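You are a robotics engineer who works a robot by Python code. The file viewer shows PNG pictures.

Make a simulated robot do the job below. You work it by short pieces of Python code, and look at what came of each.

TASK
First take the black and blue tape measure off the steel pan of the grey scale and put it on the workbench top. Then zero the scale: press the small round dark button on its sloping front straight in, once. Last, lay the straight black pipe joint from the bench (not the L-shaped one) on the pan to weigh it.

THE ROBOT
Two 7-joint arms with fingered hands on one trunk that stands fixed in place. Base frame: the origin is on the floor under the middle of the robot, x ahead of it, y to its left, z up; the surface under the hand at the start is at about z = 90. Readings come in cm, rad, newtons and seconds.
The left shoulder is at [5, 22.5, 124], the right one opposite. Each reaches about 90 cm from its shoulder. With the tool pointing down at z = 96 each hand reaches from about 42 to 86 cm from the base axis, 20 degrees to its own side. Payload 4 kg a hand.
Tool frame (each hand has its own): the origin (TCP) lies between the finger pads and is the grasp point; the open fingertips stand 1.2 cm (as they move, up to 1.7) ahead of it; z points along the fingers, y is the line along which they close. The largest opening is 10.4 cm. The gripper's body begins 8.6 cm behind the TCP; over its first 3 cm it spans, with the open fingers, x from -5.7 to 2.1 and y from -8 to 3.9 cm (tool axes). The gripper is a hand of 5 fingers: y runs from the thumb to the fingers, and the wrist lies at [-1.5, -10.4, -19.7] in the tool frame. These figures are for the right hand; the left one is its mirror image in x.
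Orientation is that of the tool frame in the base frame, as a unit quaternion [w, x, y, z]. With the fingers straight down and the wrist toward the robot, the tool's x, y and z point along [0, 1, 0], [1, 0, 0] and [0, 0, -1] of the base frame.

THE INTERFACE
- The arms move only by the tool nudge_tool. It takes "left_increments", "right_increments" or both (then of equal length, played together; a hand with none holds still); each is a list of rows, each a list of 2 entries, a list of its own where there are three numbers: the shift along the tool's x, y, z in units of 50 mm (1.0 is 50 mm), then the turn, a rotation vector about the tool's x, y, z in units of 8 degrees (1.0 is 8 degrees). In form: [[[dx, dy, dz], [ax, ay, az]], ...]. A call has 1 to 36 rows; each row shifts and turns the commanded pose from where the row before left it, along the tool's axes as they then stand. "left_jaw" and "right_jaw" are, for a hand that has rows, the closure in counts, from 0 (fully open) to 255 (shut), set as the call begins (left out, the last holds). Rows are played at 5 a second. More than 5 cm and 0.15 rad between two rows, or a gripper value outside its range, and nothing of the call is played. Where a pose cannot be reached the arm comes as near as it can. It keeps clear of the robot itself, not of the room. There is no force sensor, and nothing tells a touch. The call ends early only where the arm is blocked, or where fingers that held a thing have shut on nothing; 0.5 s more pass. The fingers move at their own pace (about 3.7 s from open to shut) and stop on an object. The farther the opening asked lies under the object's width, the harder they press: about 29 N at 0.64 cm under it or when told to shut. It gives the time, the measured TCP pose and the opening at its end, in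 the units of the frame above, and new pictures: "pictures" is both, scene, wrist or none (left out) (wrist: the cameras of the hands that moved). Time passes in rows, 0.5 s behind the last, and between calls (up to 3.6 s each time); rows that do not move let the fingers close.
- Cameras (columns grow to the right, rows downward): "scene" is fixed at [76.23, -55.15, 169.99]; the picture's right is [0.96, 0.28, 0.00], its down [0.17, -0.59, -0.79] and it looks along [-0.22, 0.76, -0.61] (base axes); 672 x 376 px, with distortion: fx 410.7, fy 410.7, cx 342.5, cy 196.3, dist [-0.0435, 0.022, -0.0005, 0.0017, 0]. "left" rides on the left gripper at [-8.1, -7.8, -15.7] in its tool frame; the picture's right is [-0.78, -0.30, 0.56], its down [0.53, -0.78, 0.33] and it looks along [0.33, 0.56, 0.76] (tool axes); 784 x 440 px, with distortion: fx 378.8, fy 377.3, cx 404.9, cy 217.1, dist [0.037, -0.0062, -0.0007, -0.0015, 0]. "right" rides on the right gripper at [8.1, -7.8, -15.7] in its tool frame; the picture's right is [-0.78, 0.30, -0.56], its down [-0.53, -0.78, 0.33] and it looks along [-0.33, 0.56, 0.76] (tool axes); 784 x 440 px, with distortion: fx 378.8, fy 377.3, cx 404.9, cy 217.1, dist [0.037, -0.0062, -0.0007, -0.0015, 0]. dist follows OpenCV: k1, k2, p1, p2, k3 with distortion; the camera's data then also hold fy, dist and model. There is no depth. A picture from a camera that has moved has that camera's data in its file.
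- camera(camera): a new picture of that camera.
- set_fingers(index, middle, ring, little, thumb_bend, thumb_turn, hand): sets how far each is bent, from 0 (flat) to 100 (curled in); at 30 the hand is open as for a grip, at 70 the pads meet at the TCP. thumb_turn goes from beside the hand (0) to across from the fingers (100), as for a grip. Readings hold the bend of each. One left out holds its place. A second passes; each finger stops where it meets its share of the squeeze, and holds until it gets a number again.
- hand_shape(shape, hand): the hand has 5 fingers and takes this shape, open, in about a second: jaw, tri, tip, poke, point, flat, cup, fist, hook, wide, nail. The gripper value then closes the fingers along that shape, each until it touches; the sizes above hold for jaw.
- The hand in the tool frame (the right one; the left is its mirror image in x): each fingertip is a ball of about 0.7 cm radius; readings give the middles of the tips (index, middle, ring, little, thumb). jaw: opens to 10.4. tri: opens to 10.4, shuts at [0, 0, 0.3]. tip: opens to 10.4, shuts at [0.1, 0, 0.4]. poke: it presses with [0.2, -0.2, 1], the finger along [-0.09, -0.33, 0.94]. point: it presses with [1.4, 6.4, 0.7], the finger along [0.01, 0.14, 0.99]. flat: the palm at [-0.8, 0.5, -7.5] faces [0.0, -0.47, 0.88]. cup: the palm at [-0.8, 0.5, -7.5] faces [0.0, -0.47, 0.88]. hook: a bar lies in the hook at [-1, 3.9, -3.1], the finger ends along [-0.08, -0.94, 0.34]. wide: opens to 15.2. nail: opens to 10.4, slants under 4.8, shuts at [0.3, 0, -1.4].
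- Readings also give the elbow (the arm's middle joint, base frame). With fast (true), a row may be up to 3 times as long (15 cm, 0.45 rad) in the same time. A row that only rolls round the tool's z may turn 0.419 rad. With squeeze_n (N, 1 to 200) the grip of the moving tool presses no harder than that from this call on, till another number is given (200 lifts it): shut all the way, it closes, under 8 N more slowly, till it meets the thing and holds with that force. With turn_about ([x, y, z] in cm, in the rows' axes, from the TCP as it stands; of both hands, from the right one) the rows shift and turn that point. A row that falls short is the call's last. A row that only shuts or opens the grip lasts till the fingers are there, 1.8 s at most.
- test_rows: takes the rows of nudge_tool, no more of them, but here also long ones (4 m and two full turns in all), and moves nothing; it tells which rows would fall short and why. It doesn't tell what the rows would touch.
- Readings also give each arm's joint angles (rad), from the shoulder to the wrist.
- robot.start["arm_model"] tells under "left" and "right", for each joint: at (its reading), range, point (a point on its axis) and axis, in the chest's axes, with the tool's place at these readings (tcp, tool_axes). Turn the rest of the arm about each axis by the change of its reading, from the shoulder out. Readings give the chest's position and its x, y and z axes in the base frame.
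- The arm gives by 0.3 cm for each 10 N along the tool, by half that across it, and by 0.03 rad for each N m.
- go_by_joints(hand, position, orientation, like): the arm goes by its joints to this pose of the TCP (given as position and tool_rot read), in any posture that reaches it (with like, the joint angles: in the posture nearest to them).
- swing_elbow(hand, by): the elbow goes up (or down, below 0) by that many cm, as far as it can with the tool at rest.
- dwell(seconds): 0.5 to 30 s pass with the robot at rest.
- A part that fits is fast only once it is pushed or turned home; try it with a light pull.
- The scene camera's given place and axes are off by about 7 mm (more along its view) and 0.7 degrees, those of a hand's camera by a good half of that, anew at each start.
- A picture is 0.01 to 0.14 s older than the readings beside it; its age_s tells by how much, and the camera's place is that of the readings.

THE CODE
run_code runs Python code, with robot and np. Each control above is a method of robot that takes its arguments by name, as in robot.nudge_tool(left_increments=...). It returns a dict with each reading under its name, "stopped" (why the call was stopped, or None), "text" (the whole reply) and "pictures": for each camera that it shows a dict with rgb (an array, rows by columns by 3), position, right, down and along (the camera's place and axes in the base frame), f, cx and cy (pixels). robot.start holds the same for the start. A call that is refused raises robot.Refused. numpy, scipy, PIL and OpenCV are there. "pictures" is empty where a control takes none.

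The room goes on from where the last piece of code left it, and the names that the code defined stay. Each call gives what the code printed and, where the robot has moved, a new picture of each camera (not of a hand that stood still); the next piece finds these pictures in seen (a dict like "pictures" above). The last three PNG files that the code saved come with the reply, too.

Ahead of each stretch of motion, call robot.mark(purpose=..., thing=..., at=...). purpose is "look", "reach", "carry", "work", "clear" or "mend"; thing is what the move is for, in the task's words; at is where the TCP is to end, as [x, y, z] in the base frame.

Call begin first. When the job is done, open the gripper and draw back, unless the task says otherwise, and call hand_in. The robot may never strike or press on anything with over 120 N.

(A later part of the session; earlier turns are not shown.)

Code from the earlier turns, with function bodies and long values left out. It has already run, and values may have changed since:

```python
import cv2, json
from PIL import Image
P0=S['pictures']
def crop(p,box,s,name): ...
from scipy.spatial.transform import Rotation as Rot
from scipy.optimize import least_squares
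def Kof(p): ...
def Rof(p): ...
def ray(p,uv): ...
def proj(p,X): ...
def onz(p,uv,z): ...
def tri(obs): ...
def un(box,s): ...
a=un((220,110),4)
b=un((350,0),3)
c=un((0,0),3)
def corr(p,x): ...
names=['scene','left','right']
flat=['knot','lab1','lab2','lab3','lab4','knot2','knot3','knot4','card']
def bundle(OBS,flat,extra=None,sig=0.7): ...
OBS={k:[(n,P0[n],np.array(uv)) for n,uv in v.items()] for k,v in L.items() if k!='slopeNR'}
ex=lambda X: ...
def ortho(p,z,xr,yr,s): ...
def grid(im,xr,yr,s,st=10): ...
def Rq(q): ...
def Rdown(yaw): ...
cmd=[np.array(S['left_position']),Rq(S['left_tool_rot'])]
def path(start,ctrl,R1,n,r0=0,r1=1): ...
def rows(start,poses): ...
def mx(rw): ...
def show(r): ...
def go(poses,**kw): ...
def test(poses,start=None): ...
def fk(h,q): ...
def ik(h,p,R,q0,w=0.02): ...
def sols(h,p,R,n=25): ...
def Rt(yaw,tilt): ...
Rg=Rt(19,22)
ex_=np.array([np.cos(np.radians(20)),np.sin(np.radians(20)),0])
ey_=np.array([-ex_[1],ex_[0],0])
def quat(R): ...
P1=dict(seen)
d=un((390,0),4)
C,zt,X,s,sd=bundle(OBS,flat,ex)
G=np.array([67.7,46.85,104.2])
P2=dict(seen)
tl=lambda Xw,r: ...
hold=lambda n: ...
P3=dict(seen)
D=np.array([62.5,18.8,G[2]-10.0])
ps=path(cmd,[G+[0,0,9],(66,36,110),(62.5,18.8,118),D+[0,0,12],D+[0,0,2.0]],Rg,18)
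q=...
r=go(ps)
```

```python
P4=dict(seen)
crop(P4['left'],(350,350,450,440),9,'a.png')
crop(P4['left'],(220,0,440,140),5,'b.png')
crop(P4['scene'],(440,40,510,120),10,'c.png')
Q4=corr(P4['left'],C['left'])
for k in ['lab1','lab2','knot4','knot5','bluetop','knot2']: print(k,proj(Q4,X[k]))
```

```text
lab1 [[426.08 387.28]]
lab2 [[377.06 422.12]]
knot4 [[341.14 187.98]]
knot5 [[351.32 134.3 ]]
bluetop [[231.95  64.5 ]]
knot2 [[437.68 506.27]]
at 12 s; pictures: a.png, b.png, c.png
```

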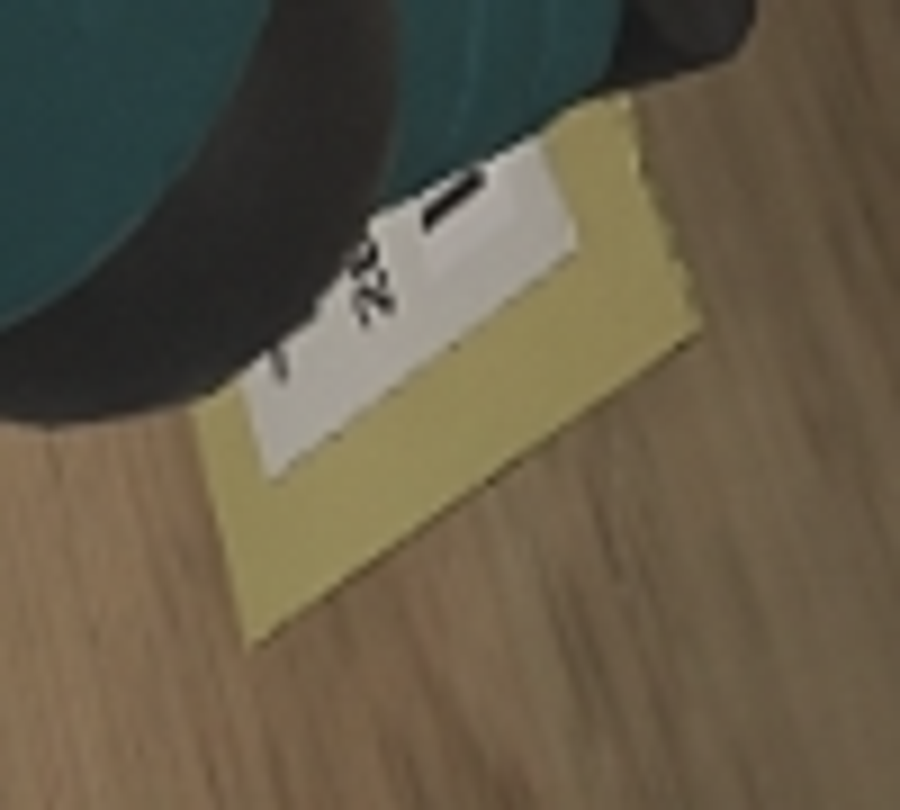

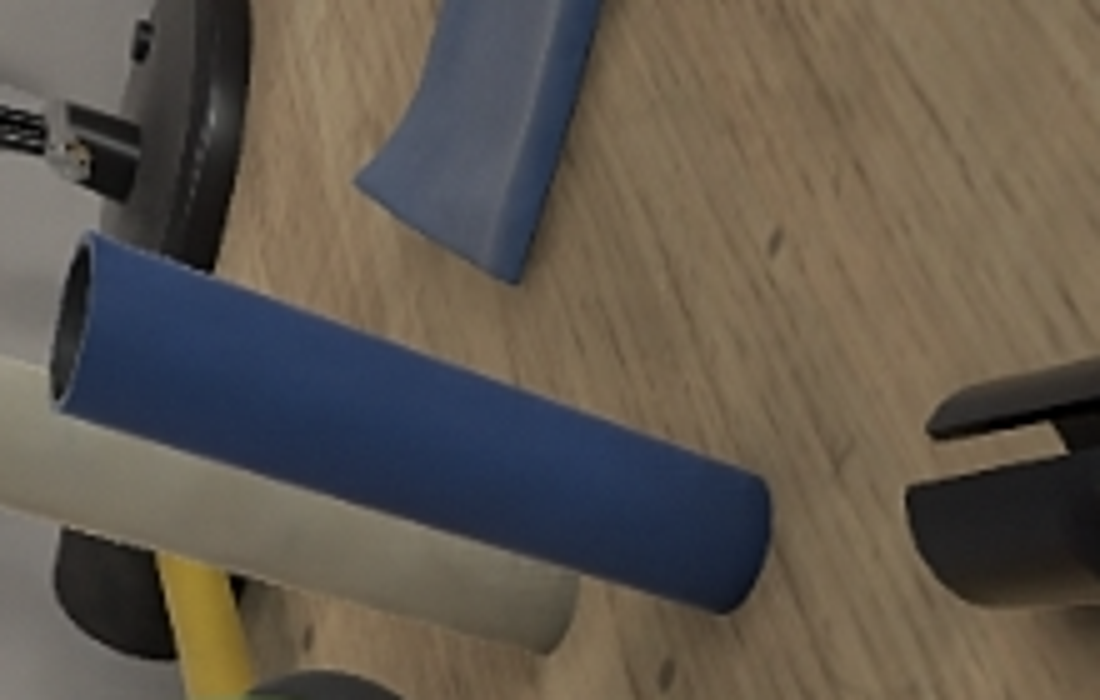

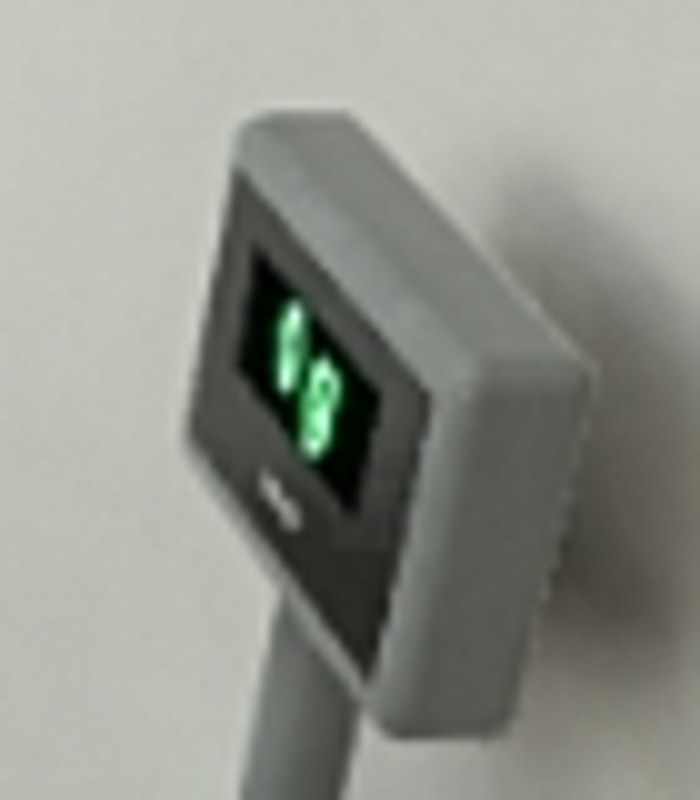

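```python
f_=un((350,350),9);g_=un((220,0),5);h_=un((320,180),5)
for k,uv in {'lab1':f_(703,325),'lab2':f_(250,648),'knot5':g_(667,676),'bluetop':g_(73,322)}.items(): OBS[k].append(('left',P4['left'],np.array(uv)))
OBS['tapeNL'].append(('left',P2['left'],np.array(h_(959,480))));OBS['tapeNR'].append(('left',P2['left'],np.array(h_(825,230))))
C,zt,X,s,sd=bundle(OBS,flat,ex)
print(C,zt,sd[:22],s.cost,len(s.fun))
for k in X: print(k,X[k])
Q0={n:corr(P0[n],C[n]) for n in names};Q1=corr(P1['left'],C['left']);Q2=corr(P2['left'],C['left'])
crop(P4['scene'],(350,220,400,270),16,'a.png')
```

```text
{'scene': array([ 0.05, -0.01,  0.64, -0.68,  0.09,  0.13]), 'left': array([-0.18,  0.12,  0.57, -0.09,  0.26, -0.33]), 'right': array([ 0.2 ,  0.31, -0.34, -0.42, -0.21,  0.14])} 90.3260383480723 [0.34 0.35 0.33 0.19 0.17 0.2  0.17 0.09 0.2  0.14 0.1  0.1  0.21 0.21 0.23 0.2  0.19 0.16 0.26 0.07 0.06 0.25] 20.192292895811185 150
button [54.58 35.57 96.79]
panNR [ 62.71  28.4  100.39]
knot [50.6  26.68 90.32]
lab1 [69.43 24.03 90.32]
lab2 [75.97 26.49 90.34]
lab3 [79.37 17.16 90.33]
lab4 [72.89 14.74 90.34]
panNL [ 51.87  57.71 100.41]
panFR [ 83.85  36.02 100.34]
knot2 [69.64 30.54 90.33]
knot3 [46.54 -6.82 90.32]
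knot4 [79.62  5.22 90.33]
ring [52.48  1.01 90.61]
bluetop [ 73.87  -0.83 102.13]
card [39.42 25.34 90.33]
tapebtn [ 69.79  47.5  107.1 ]
hex [50.18 -8.17 90.4 ]
knot5 [76.77  0.51 90.31]
tapeNL [ 64.26  47.08 100.9 ]
tapeNR [ 65.18  44.3  100.96]
at 12 s; pictures: a.png
```

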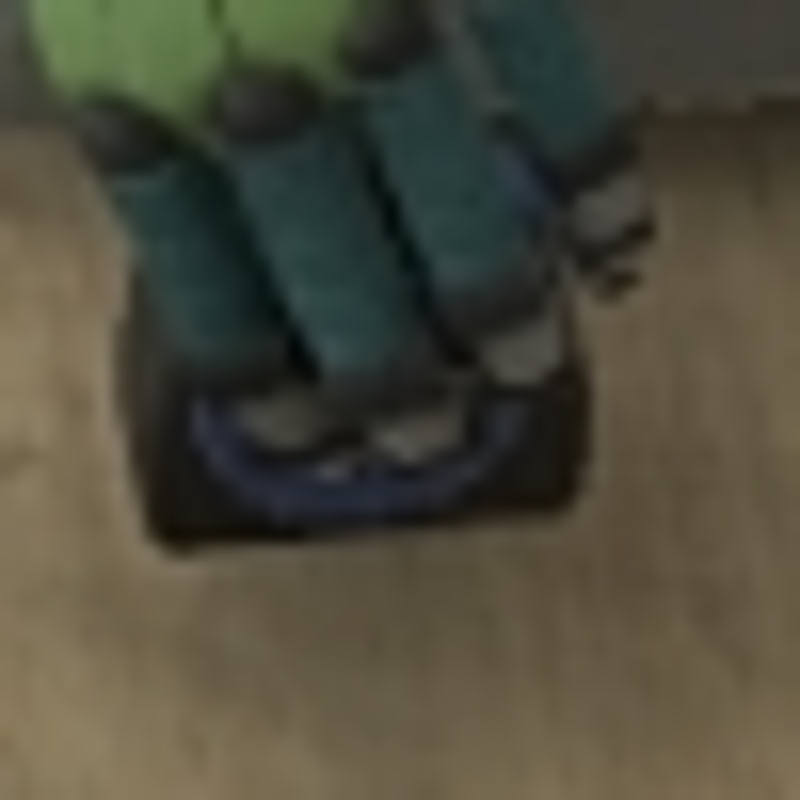

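```python
D=cmd[0]-[0,0,2.35]
r=go(path(cmd,[D],Rg,5))
```

```text
stopped None t 13.5 pos [62.49, 18.79, 93.93] cmd [62.5  18.8  93.85] rot err deg [ 0.   -0.21 -0.13]
w 2.14 bend [61.0, 61.0, 62.0, 65.0, 58.0, 100.0] tips [[-0.63, 1.86, 0.46], [1.06, 1.84, 0.39], [2.67, 1.73, 0.05], [4.2, 1.61, -1.22], [-0.04, -2.19, 0.31]]
q [1.014, 0.81, -1.098, 1.616, 1.265, -0.895, -0.688] elbow [27.19, 46.79, 111.33]
at 14 s; pictures: scene, left
```

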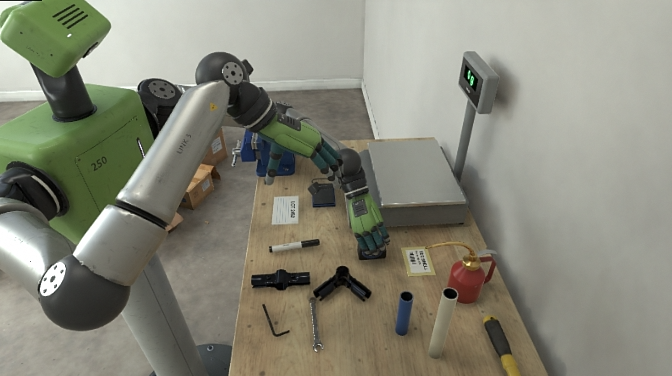

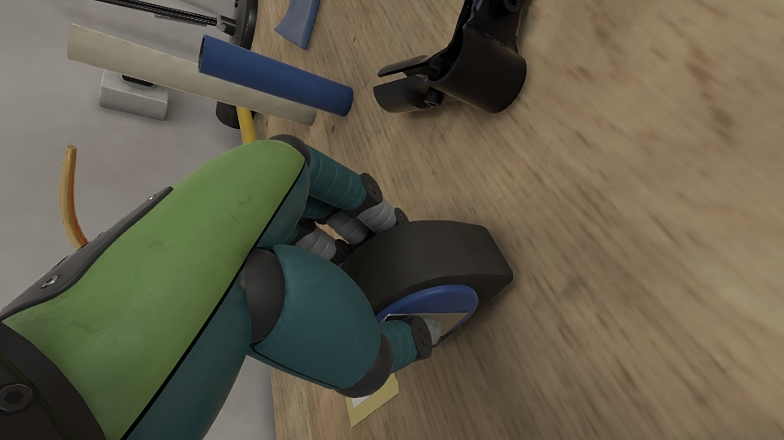

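```python
P5=dict(seen)
Image.fromarray(np.hstack([cv2.resize(p['left']['rgb'][190:380,330:540],None,fx=3.5,fy=3.5,interpolation=cv2.INTER_CUBIC) for p in (P4,P5)])).save('a.png')
v=X['panNL']-X['panNR'];yaw=np.degrees(np.arctan2(-v[0],v[1]));v2=X['panFR']-X['panNR'];print(yaw,np.degrees(np.arctan2(v2[1],v2[0])))
for p,u1,u2 in [(Q0['scene'],a(519,449),a(630,391)),(Q0['right'],c(322,407),c(450,250)),(Q1,d(715,322),d(1120,75))]:
    n=np.cross(ray(p,u1)[1],ray(p,u2)[1]);t=np.cross(n,ey_);t*=np.sign(t@ex_);print('slope',np.degrees(np.arctan2(t[2],t@ex_)))
crop(P1['left'],(675,90,725,135),20,'b.png')
crop(P0['scene'],(335,140,400,235),12,'c.png')
```

```text
20.295883817451568 19.833474577122452
slope 32.823320783029025
slope 30.69796476260607
slope 30.178291301836634
at 14 s; pictures: a.png, b.png, c.png
```

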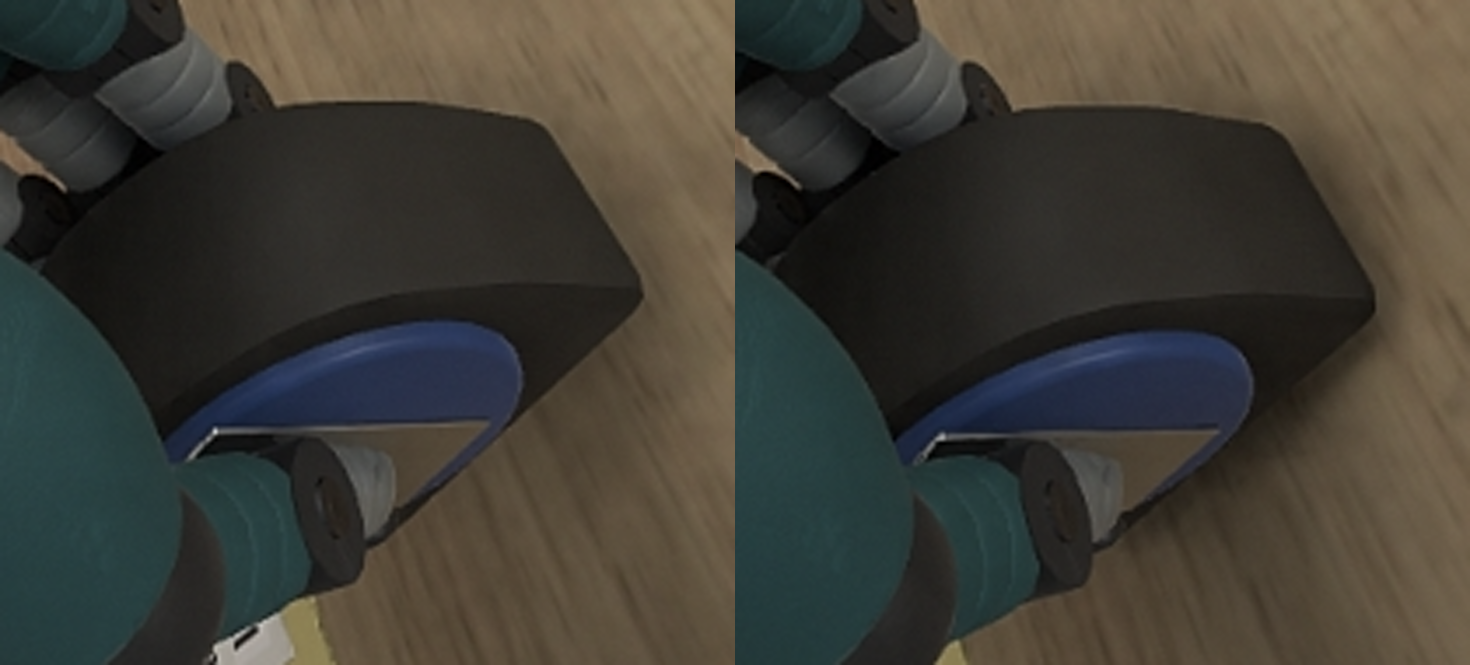

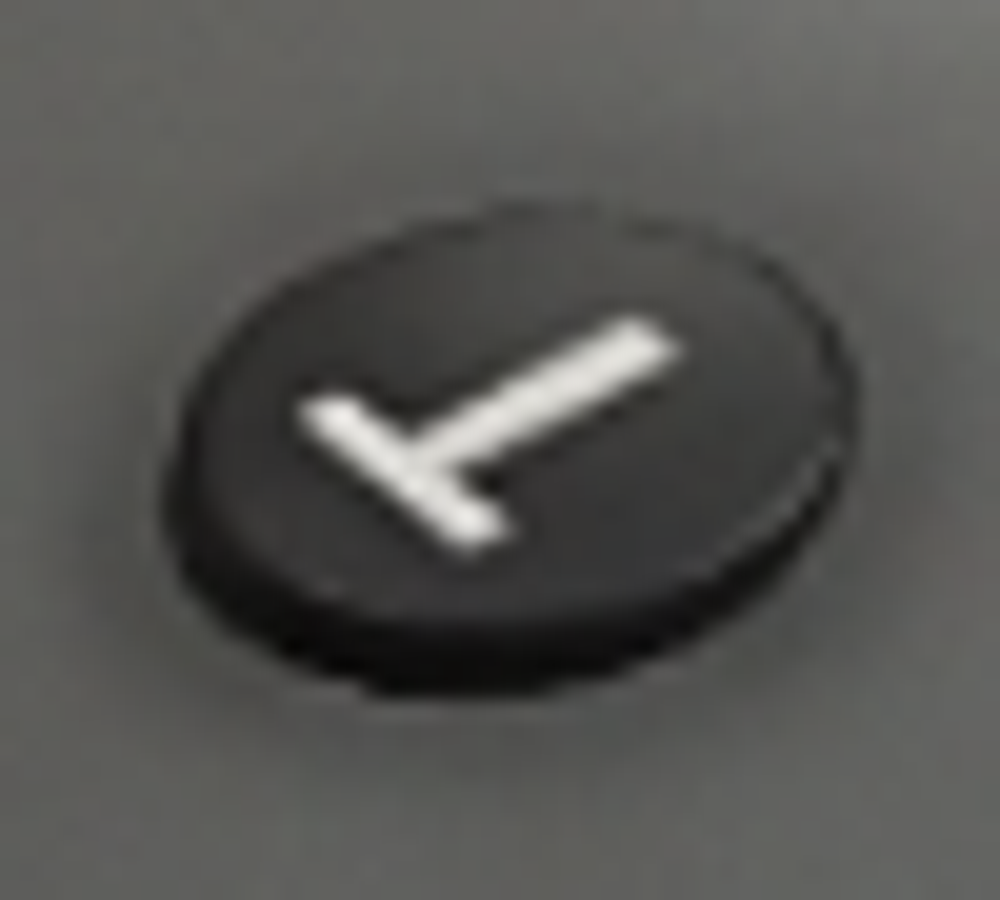

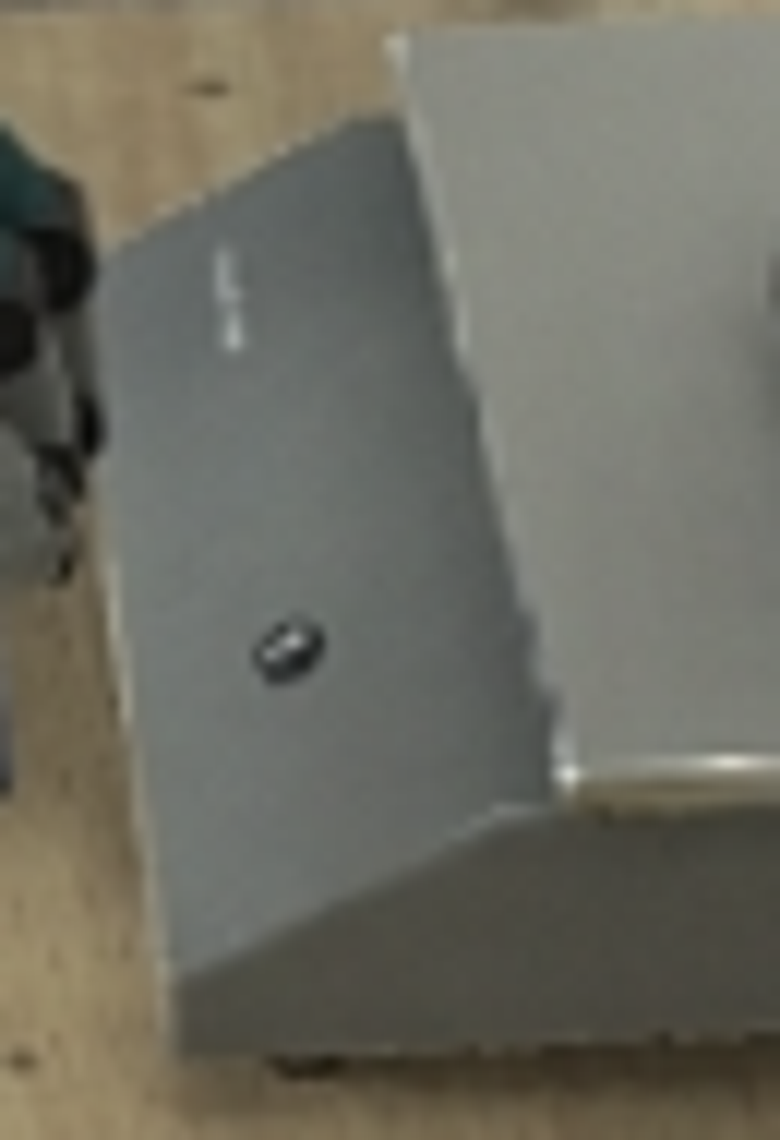

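```python
pd=np.sin(np.radians(30.3))*ex_-np.array([0,0,np.cos(np.radians(30.3))])
Rp=Rt(20,28)*Rot.from_euler('x',-10,degrees=True)
print('finger vs normal',np.degrees(np.arccos(Rp.apply([.09,-.33,.94])@pd)))
B=X['button'].copy();tipo=np.array([-.2,-.2,1.])
Tp=B-5*pd-Rp.apply(tipo);print(Tp)
ps=path(cmd,[cmd[0]+[-1,-.3,11],(59,18.5,108),(51.5,32,107),Tp],Rp,14,.3,1)
print(np.array([p for p,_ in ps]),mx(rows(cmd,ps)))
t=robot.test_rows(left_increments=rows(cmd,ps))['text'];print(t)
q=np.array(r['left_joint angles'])
for p,R in ps+[(Tp+5*pd,Rp)]:
    q,e=ik('left',p,R,q)
print(q,fk('left',q)[2])
for z in (95,100,105): print('vise',onz(Q0['scene'],(250,130),z))
print('vise base',onz(Q0['scene'],a(150,262),91),onz(Q0['scene'],a(298,258),91))
robot.mark(purpose='clear',thing='black and blue tape measure',at=[60,19,104])
r=go(hold(1),left_jaw=90)
```

```text
finger vs normal 9.652395372594208
[ 51.94  34.58 102.1 ]
[[ 62.46  18.79  94.27]
 [ 62.33  18.76  95.45]
 [ 62.09  18.74  97.26]
 [ 61.63  18.83  99.54]
 [ 60.81  19.27 102.07]
 [ 59.42  20.54 104.33]
 [ 57.67  22.7  105.65]
 [ 55.97  25.24 106.04]
 [ 54.5   27.8  105.84]
 [ 53.31  30.16 105.24]
 [ 52.47  32.15 104.36]
 [ 52.03  33.59 103.34]
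 [ 51.92  34.37 102.46]
 [ 51.94  34.58 102.1 ]] (np.float64(3.084483466987056), np.float64(0.0299698516080392))
every row is in reach
left fingertips at the last pose, as now bent (base frame): [[52.1, 32.6, 101.8], [53.5, 33.1, 102.6], [54.6, 33.7, 103.7], [55.2, 34.4, 105.4], [51.5, 36.7, 101.5]]
[ 0.78  1.36 -0.96  1.78  1.97 -0.65 -1.37] [[  5.    15.5  124.  ]
 [  5.    22.5  124.  ]
 [  6.53  32.77 122.46]
 [ 12.06  56.4  118.54]
 [ 22.46  54.31 116.86]
 [ 43.09  45.95 114.04]
 [ 46.13  42.78 110.73]]
vise [ 6.3  63.38 95.  ]
vise [ 10.98  55.47 100.  ]
vise [ 15.66  47.56 105.  ]
vise base [18.35 43.03 91.  ] [29.89 46.95 91.  ]
stopped None t 15.1 pos [62.49, 18.79, 93.94] cmd [62.5  18.8  93.85] rot err deg [ 0.   -0.21 -0.13]
w 6.74 bend [44.0, 44.0, 44.0, 45.0, 44.0, 99.0] tips [[-0.6, 3.97, 0.36], [1.08, 4.07, 0.38], [2.81, 4.16, -0.01], [4.16, 4.14, -1.23], [0.01, -4.27, 0.29]]
q [1.014, 0.81, -1.096, 1.614, 1.265, -0.895, -0.689] elbow [27.19, 46.79, 111.33]
at 15 s; pictures: scene, left
```

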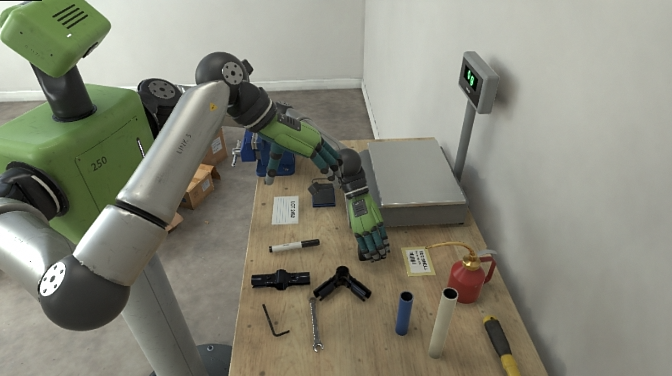

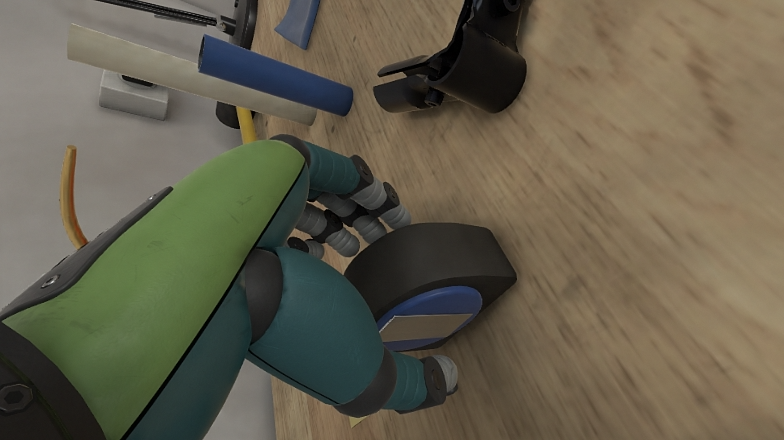

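```python
robot.mark(purpose='reach',thing='small round dark button of the scale',at=Tp.tolist())
r=go(ps)
r=robot.hand_shape(shape='poke',hand='left');show(r)
```

```text
stopped None t 18.3 pos [52.04, 34.59, 102.24] cmd [ 51.94  34.58 102.1 ] rot err deg [-0.01  0.    0.23]
w 6.75 bend [44.0, 44.0, 44.0, 45.0, 44.0, 99.0] tips [[-0.6, 3.97, 0.36], [1.08, 4.07, 0.38], [2.81, 4.16, -0.01], [4.16, 4.14, -1.23], [0.01, -4.27, 0.29]]
q [0.792, 1.449, -0.895, 1.908, 1.941, -0.675, -1.248] elbow [9.79, 57.06, 120.58]
stopped None t 19.9 pos [52.02, 34.57, 102.22] cmd [ 51.94  34.58 102.1 ] rot err deg [-0.01  0.    0.23]
w 0.01 bend [70.0, 90.0, 91.0, 92.0, 100.0, 93.0] tips [[-0.27, 0.28, 0.45], [0.91, -0.29, -4.2], [2.48, -0.67, -4.86], [3.87, -0.84, -5.48], [-1.08, 0.2, -3.81]]
q [0.792, 1.449, -0.895, 1.908, 1.939, -0.675, -1.248] elbow [9.79, 57.06, 120.58]
at 20 s; pictures: scene, left
```

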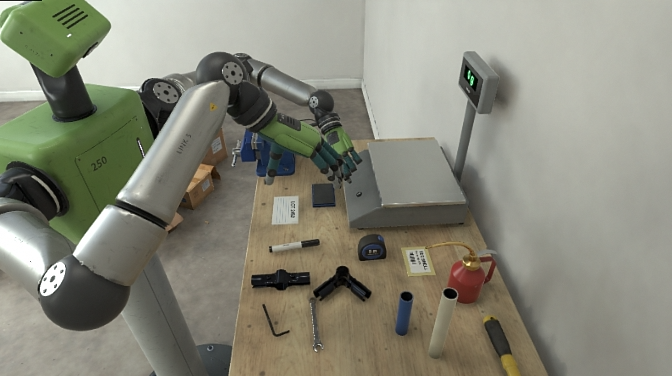

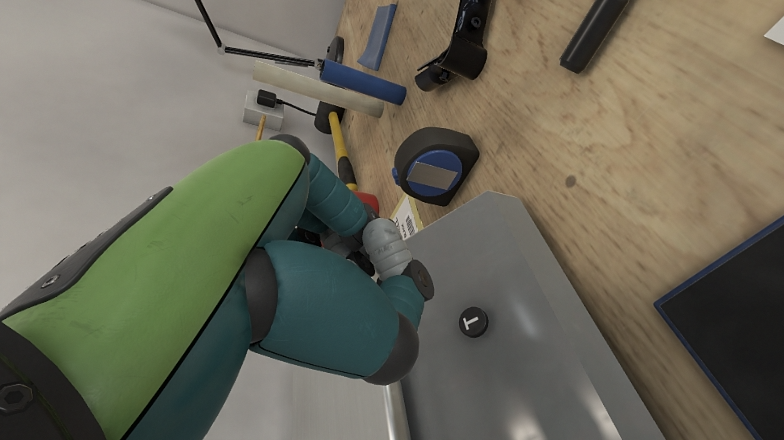

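```python
P6=dict(seen)
crop(P6['left'],(450,298,498,346),16,'a.png')
crop(P6['left'],(380,150,600,260),6,'b.png')
def Tcent(p,uv,rad):
    u0,v0=int(round(uv[0])),int(round(uv[1]));g=p['rgb'][v0-20:v0+21,u0-20:u0+21].astype(float).mean(2)
    yy,xx=np.mgrid[-20:21,-20:21];m=(xx+u0-uv[0])**2+(yy+v0-uv[1])**2<rad**2
    lo=np.percentile(g[m],25);hi=g[m].max();w=np.clip(g-(lo+.4*(hi-lo)),0,None)*m
    return np.array([u0+(w*xx).sum()/w.sum(),v0+(w*yy).sum()/w.sum()])
ob=[('left',P0['left'],b(706,741),7),('right',P0['right'],c(110,178),8),('left',P1['left'],d(1243,443),12),('left',P6['left'],(472,321.5),12)]
new=[(n,p,Tcent(p,uv,rd)) for n,p,uv,rd in ob];print([o[2] for o in new])
OBS['T']=new
OBS['knot'].append(('left',P6['left'],np.array([570.5,181.])))
C,zt,X,s,sd=bundle(OBS,flat,ex)
print(C,zt,sd[:22],s.cost,len(s.fun));print(X['button'],X['T'],X['panNR'],sd[-3:])
Q6=corr(P6['left'],C['left']);print(proj(Q6,X['button']),proj(Q6,X['T']),proj(Q6,X['knot']),proj(Q6,X['lab4']))
```

```text
[array([584.55, 246.11]), array([35.83, 57.39]), array([698.69, 110.9 ]), array([469.17, 321.6 ])]
{'scene': array([ 0.11,  0.11,  0.53, -0.81,  0.1 ,  0.13]), 'left': array([-0.  ,  0.2 ,  0.85, -0.04,  0.34, -0.33]), 'right': array([ 0.11,  0.39, -0.08, -0.49, -0.16,  0.05])} 89.88933592533715 [0.34 0.35 0.32 0.19 0.17 0.19 0.14 0.09 0.16 0.13 0.1  0.09 0.2  0.22 0.19 0.21 0.18 0.15 0.21 0.06 0.06 0.21] 30.262018865242315 160
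[54.68 35.52 96.35] [54.72 35.55 96.43] [62.82 28.33 99.98] [0.06 0.05 0.18]
[[469.93 321.76]] [[468.45 322.26]] [[568.65 181.69]] [[407.82 183.91]]
at 20 s; pictures: a.png, b.png
```

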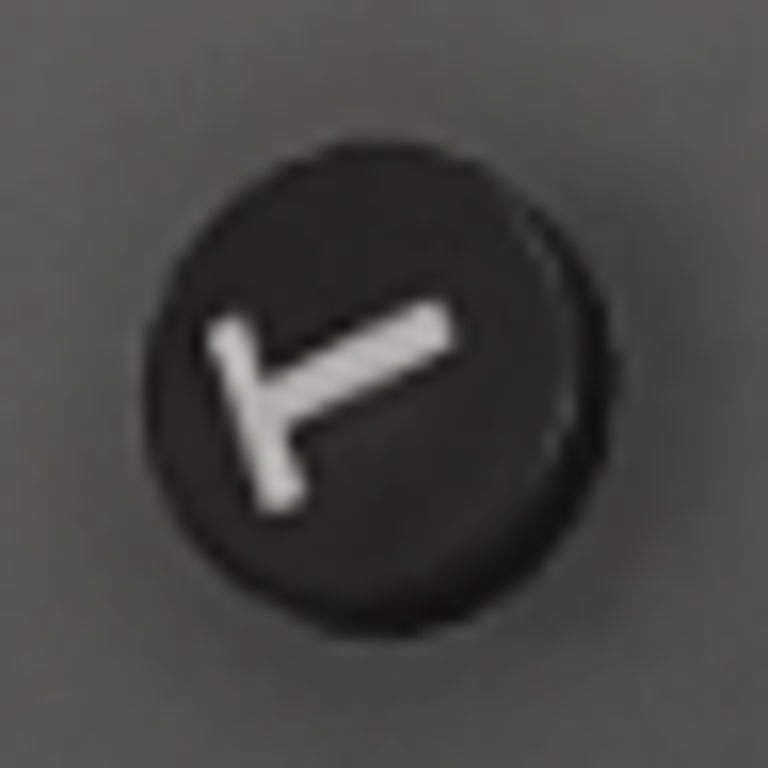

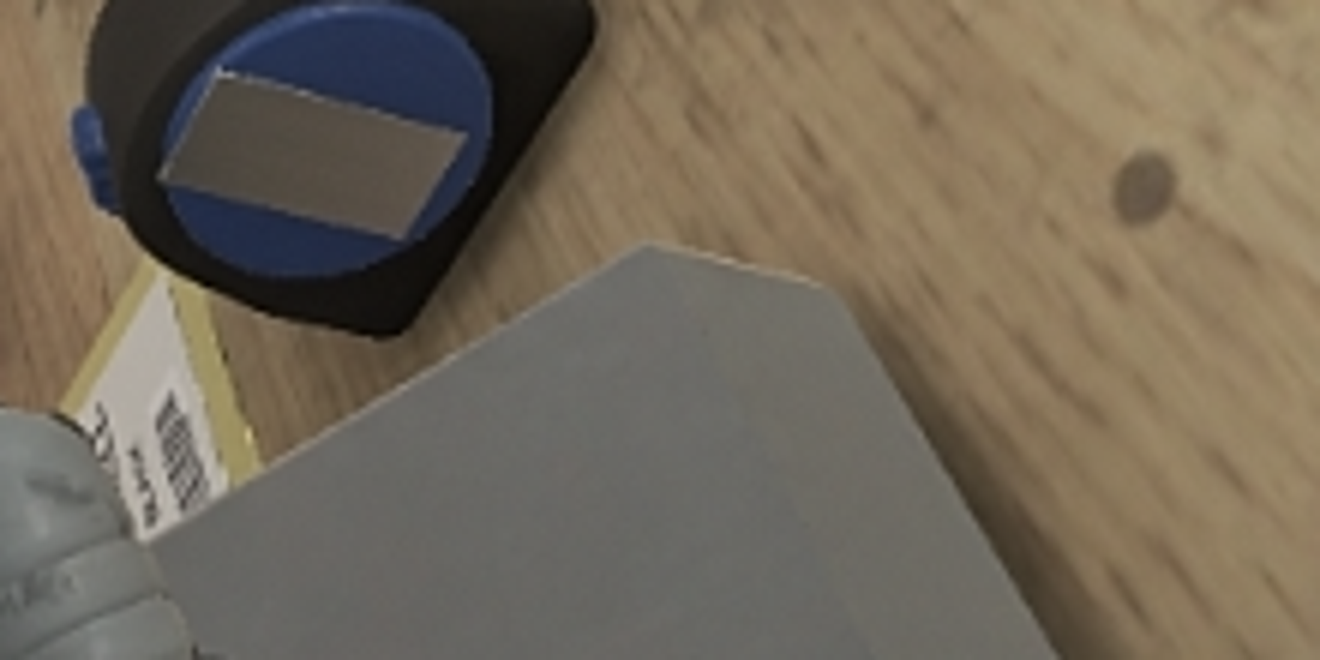

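```python
def bundle2(OBS,flat,extra=None,sig=0.7):
    keys=list(OBS);X0=np.concatenate([tri([(p,uv) for n,p,uv in OBS[k]])[0] for k in keys])
    pics={}
    for k in keys:
        for n,p,uv in OBS[k]: pics.setdefault(id(p),(n,p,[],[]));pics[id(p)][2].append(keys.index(k));pics[id(p)][3].append(uv)
    pl=list(pics.values());m=19+6*len(pl)
    def f(x):
        C={n:x[6*i:6*i+6] for i,n in enumerate(names)};zt=x[18];Xa=x[m:].reshape(-1,3);X=dict(zip(keys,Xa))
        hs=np.array([.3,.3,.6,.3,.3,.3])
        r=[C['scene']/np.array([.5,.5,1.,.5,.5,.5]),C['left']/hs,C['right']/hs]
        for j,(n,p,ii,uvs) in enumerate(pl):
            e=x[19+6*j:25+6*j];r.append(e/np.array([.04,.04,.04,.1,.1,.1]))
            r.append(((proj(corr(p,C[n]+e),Xa[ii])-np.array(uvs))/np.array([[1.5 if keys[i][:3] in('pan','tap') else sig] for i in ii])).ravel())
        r.append([(X[k][2]-zt)/.04 for k in flat])
        if extra: r.append(extra(X))
        return np.concatenate(r)
    s=least_squares(f,np.concatenate([np.zeros(18),[90.2],np.zeros(m-19),X0]),loss='soft_l1',f_scale=2)
    x=s.x;sd=np.sqrt(np.diag(np.linalg.inv(s.jac.T@s.jac)))
    return {n:x[6*i:6*i+6] for i,n in enumerate(names)},x[18],dict(zip(keys,x[m:].reshape(-1,3))),s,sd
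C,zt,X,s,sd=bundle2(OBS,flat,ex,.5)
print(C,zt,sd[:19],s.cost,len(s.fun));print(X['button'],X['T'],X['panNR'],sd[-3:])
def disp(p,name):
    k=un((440,40),10);src=np.float32([k(255,235),k(385,405),k(355,520),k(235,365)])
    dst=np.float32([[60,60],[540,60],[540,240],[60,240]])
    im=cv2.warpPerspective(p if isinstance(p,np.ndarray) else p['rgb'],cv2.getPerspectiveTransform(src,dst),(600,300),flags=cv2.INTER_CUBIC)
    if name: Image.fromarray(im).save(name)
    return im
Image.fromarray(np.vstack([disp(p['scene'],None) for p in (P0,P4,P6)])).save('a.png')
crop(P6['scene'],(325,150,385,210),14,'b.png')
Qs=corr(P0['scene'],C['scene']);tipw=np.array(r['left_position'])+Rq(r['left_tool_rot']).apply(r['left_fingertips'][0]);print(tipw,(proj(Qs,tipw)-[325,150]+.5)*14,(proj(Qs,X['button'])-[325,150]+.5)*14)
```

```text
{'scene': array([ 0.18, -0.08,  0.51, -0.85,  0.08,  0.13]), 'left': array([-0.01,  0.35,  0.82,  0.05,  0.23, -0.49]), 'right': array([ 0.11,  0.34, -0.16, -0.42, -0.14,  0.06])} 89.91371161608805 [0.35 0.37 0.39 0.21 0.2  0.21 0.18 0.11 0.22 0.16 0.13 0.13 0.22 0.21 0.27 0.21 0.21 0.17 0.26] 16.47744028846078 202
[54.69 35.63 96.37] [54.73 35.67 96.53] [62.85 28.44 99.97] [0.1  0.09 0.25]
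[ 52.09  34.22 101.74] [[336.66 427.76]] [[474.44 619.94]]
at 20 s; pictures: a.png, b.png
```

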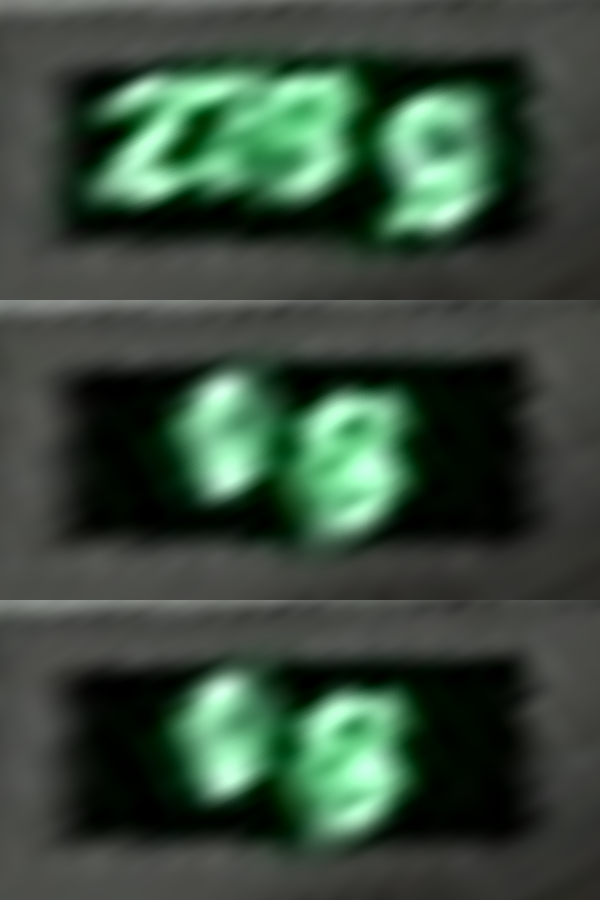

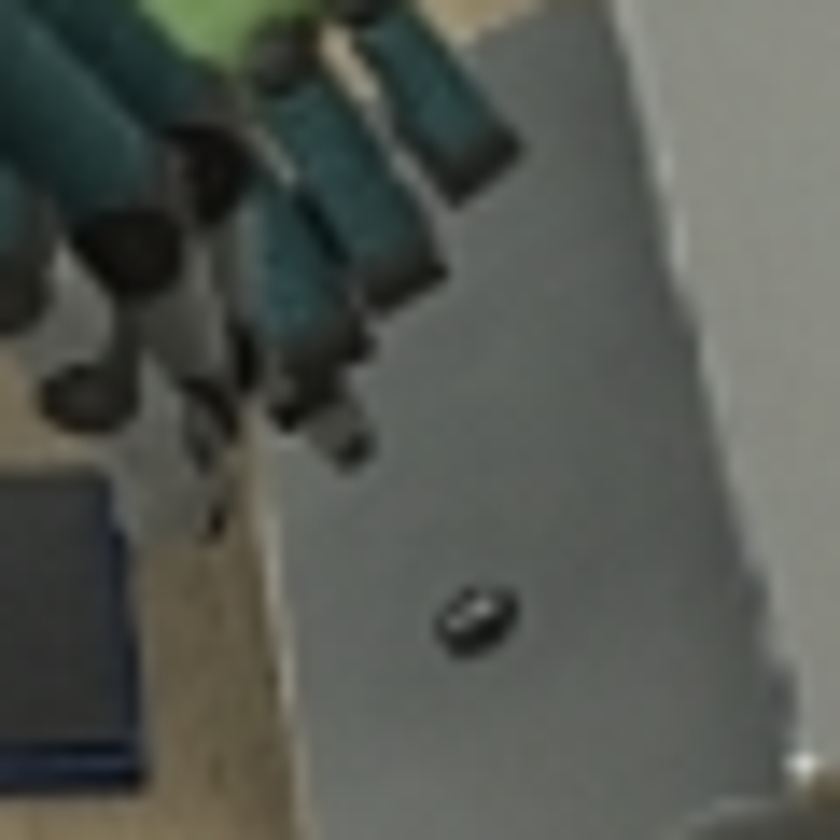

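```python
B=np.array([54.68,35.6,96.42]);tipo=np.array([-.23,.05,1.1])
off=np.array([.06,0,.08])
T0=B-Rp.apply(tipo)-off
st=cmd[0].copy();dist=(T0-st)@pd;lat=(T0-st)-dist*pd;print(dist,lat)
ds=[dist-.5,dist-1.6,2.5,1.5,.8,.35,0,-.25,-.45,-.6];fr=[.2,.6,.9,1,1,1,1,1,1,1]
ps=[(T0-k*pd-(1-f)*lat,Rp) for k,f in zip(ds,fr)]
robot.mark(purpose='work',thing='small round dark button of the scale',at=ps[-1][0].tolist())
r=go(ps)
print('depth',(np.array(r['left_position'])+Rq(r['left_tool_rot']).apply(tipo)-B)@pd)
```

```text
5.357040907771252 [-0.22  0.21 -0.08]
stopped None t 22.4 pos [54.41, 35.65, 97.4] cmd [54.54 35.83 96.88] rot err deg [-0.09 -0.02  0.09]
w 0.01 bend [71.0, 93.0, 95.0, 96.0, 100.0, 100.0] tips [[-0.19, -0.05, 0.35], [0.95, -0.4, -4.67], [2.5, -0.71, -5.51], [3.75, -1.0, -6.09], [-0.63, -0.44, -4.15]]
q [0.733, 1.351, -0.908, 1.77, 1.965, -0.654, -1.384] elbow [11.94, 56.22, 118.26]
depth 0.09880136548415525
at 22 s; pictures: scene, left
```

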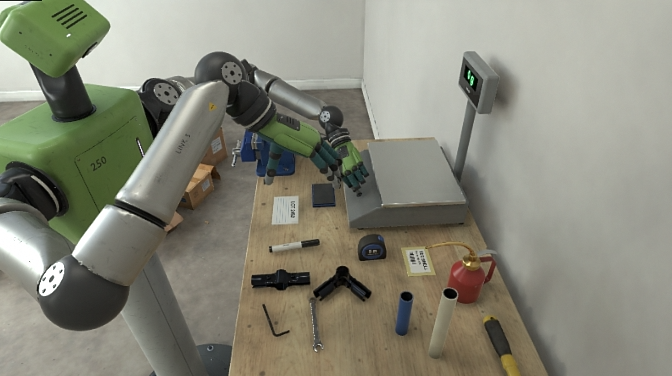

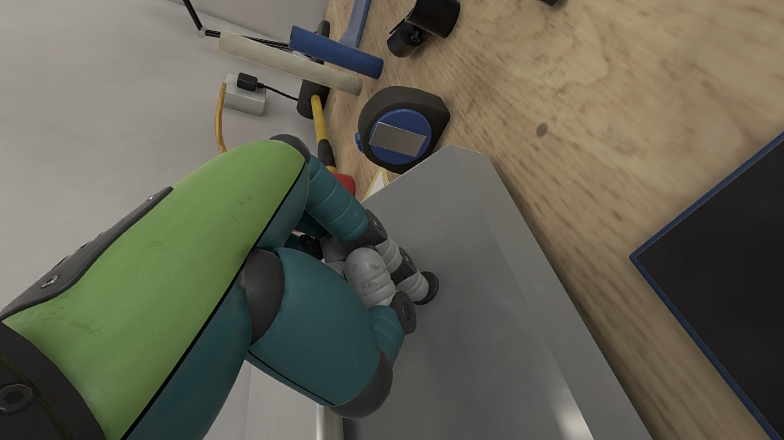

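```python
P7=dict(seen)
crop(P7['left'],(395,255,455,315),14,'a.png')
Image.fromarray(np.vstack([disp(p['scene'],None) for p in (P4,P6,P7)])).save('b.png')
crop(P7['scene'],(325,150,385,210),14,'c.png')
Q7=corr(P7['left'],C['left'])
for k in (0,.15,.3): print((proj(Q7,X['button']+k*pd)-[395,255]+.5)*14)
```

```text
[[351.58 425.54]]
[[374.04 441.03]]
[[396.27 456.35]]
at 22 s; pictures: a.png, b.png, c.png
```

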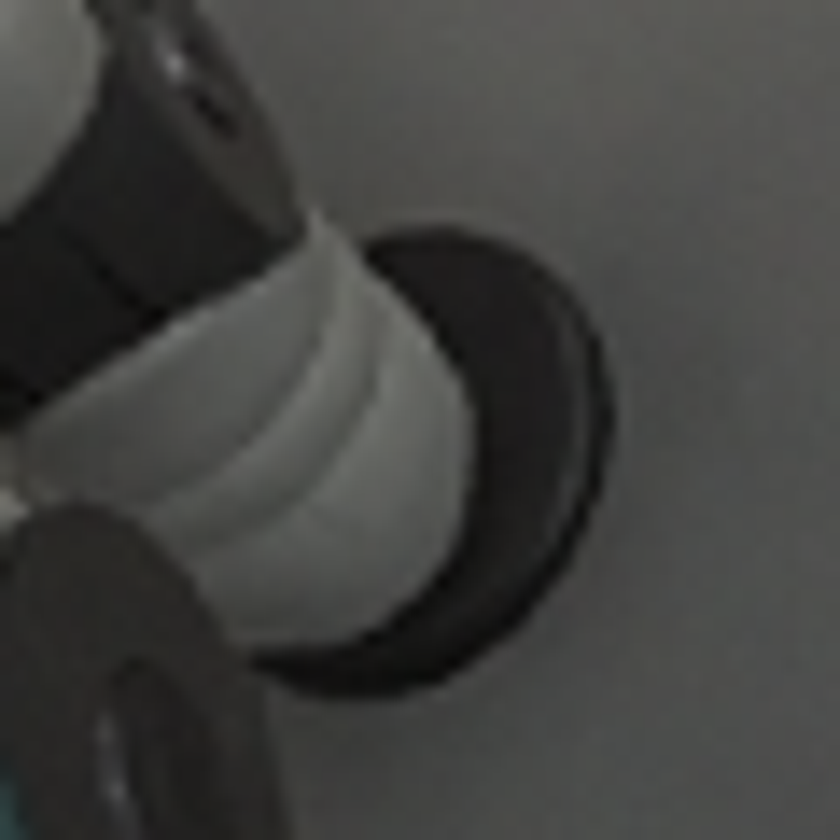

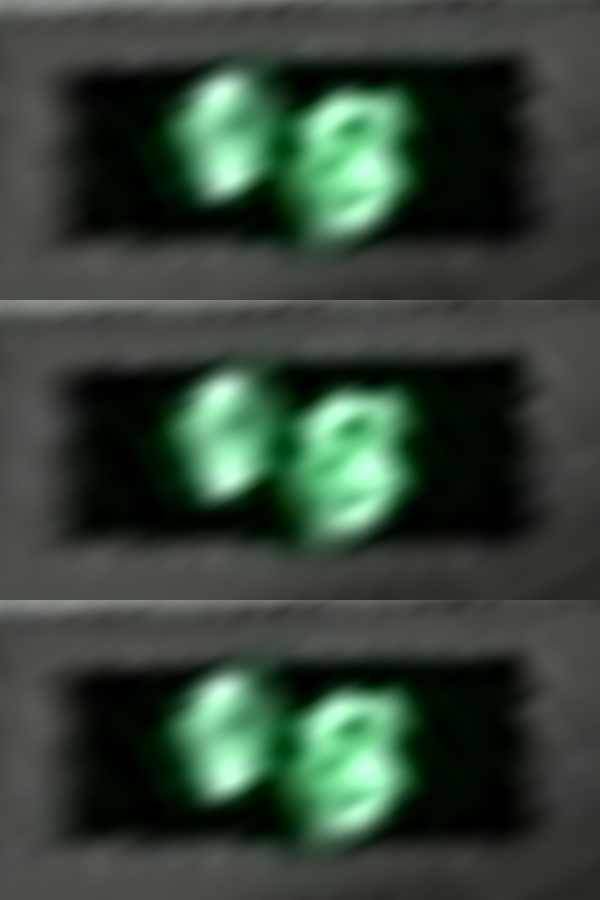

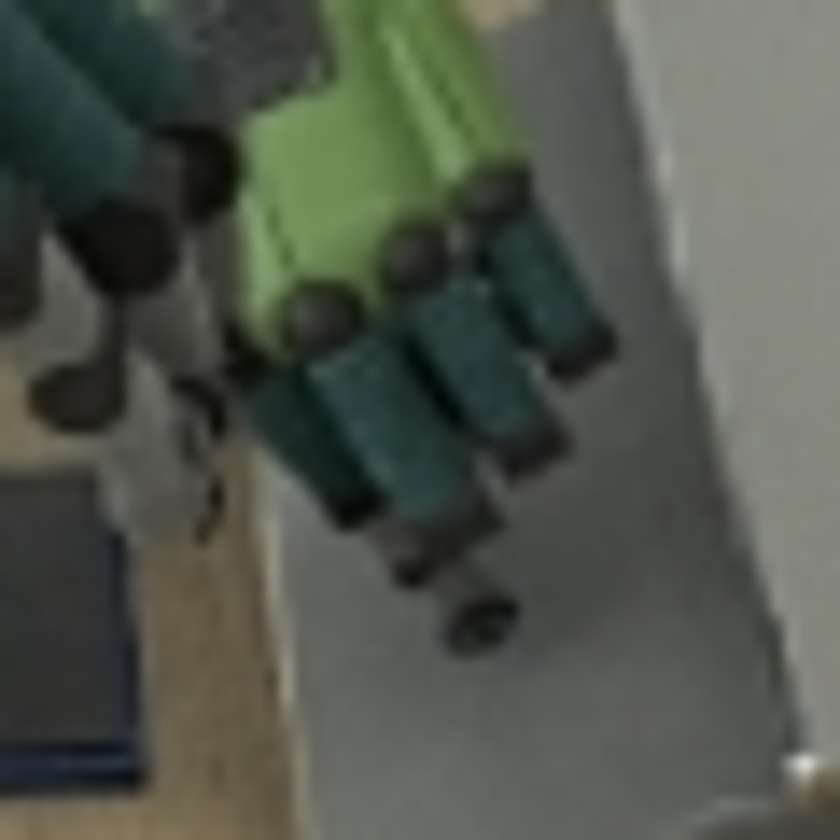

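```python
Q0={n:corr(P0[n],C[n]) for n in names}
xr=(30,56);yr=(-10,18)
ims=[grid(ortho(Q0[n],91.7,xr,yr,26),xr,yr,26,5) for n in ('scene','right')]
gam=lambda im,g=.55:(255*(im/255.)**g).astype('u1')
Image.fromarray(gam(np.hstack(ims))).save('a.png')
Image.fromarray(gam(cv2.resize(P0['scene']['rgb'][260:300,243:318],None,fx=16,fy=16,interpolation=cv2.INTER_CUBIC))).save('b.png')
Image.fromarray(gam(cv2.resize(P0['right']['rgb'][300:440,60:210],None,fx=7,fy=7,interpolation=cv2.INTER_CUBIC))).save('c.png')
for uv in [c(521,925),c(596,962),c(417,1130)]: print(onz(Q0['right'],uv,92))
for uv in [a(126,684),a(360,672),a(245,678)]: print(onz(Q0['scene'],uv,91.6))
```

```text
[49.57  7.51 92.  ]
[50.58  4.76 92.  ]
[43.48  3.83 92.  ]
[36.76  1.27 91.6 ]
[50.11  6.18 91.6 ]
[43.54  3.76 91.6 ]
at 22 s; pictures: a.png, b.png, c.png
```

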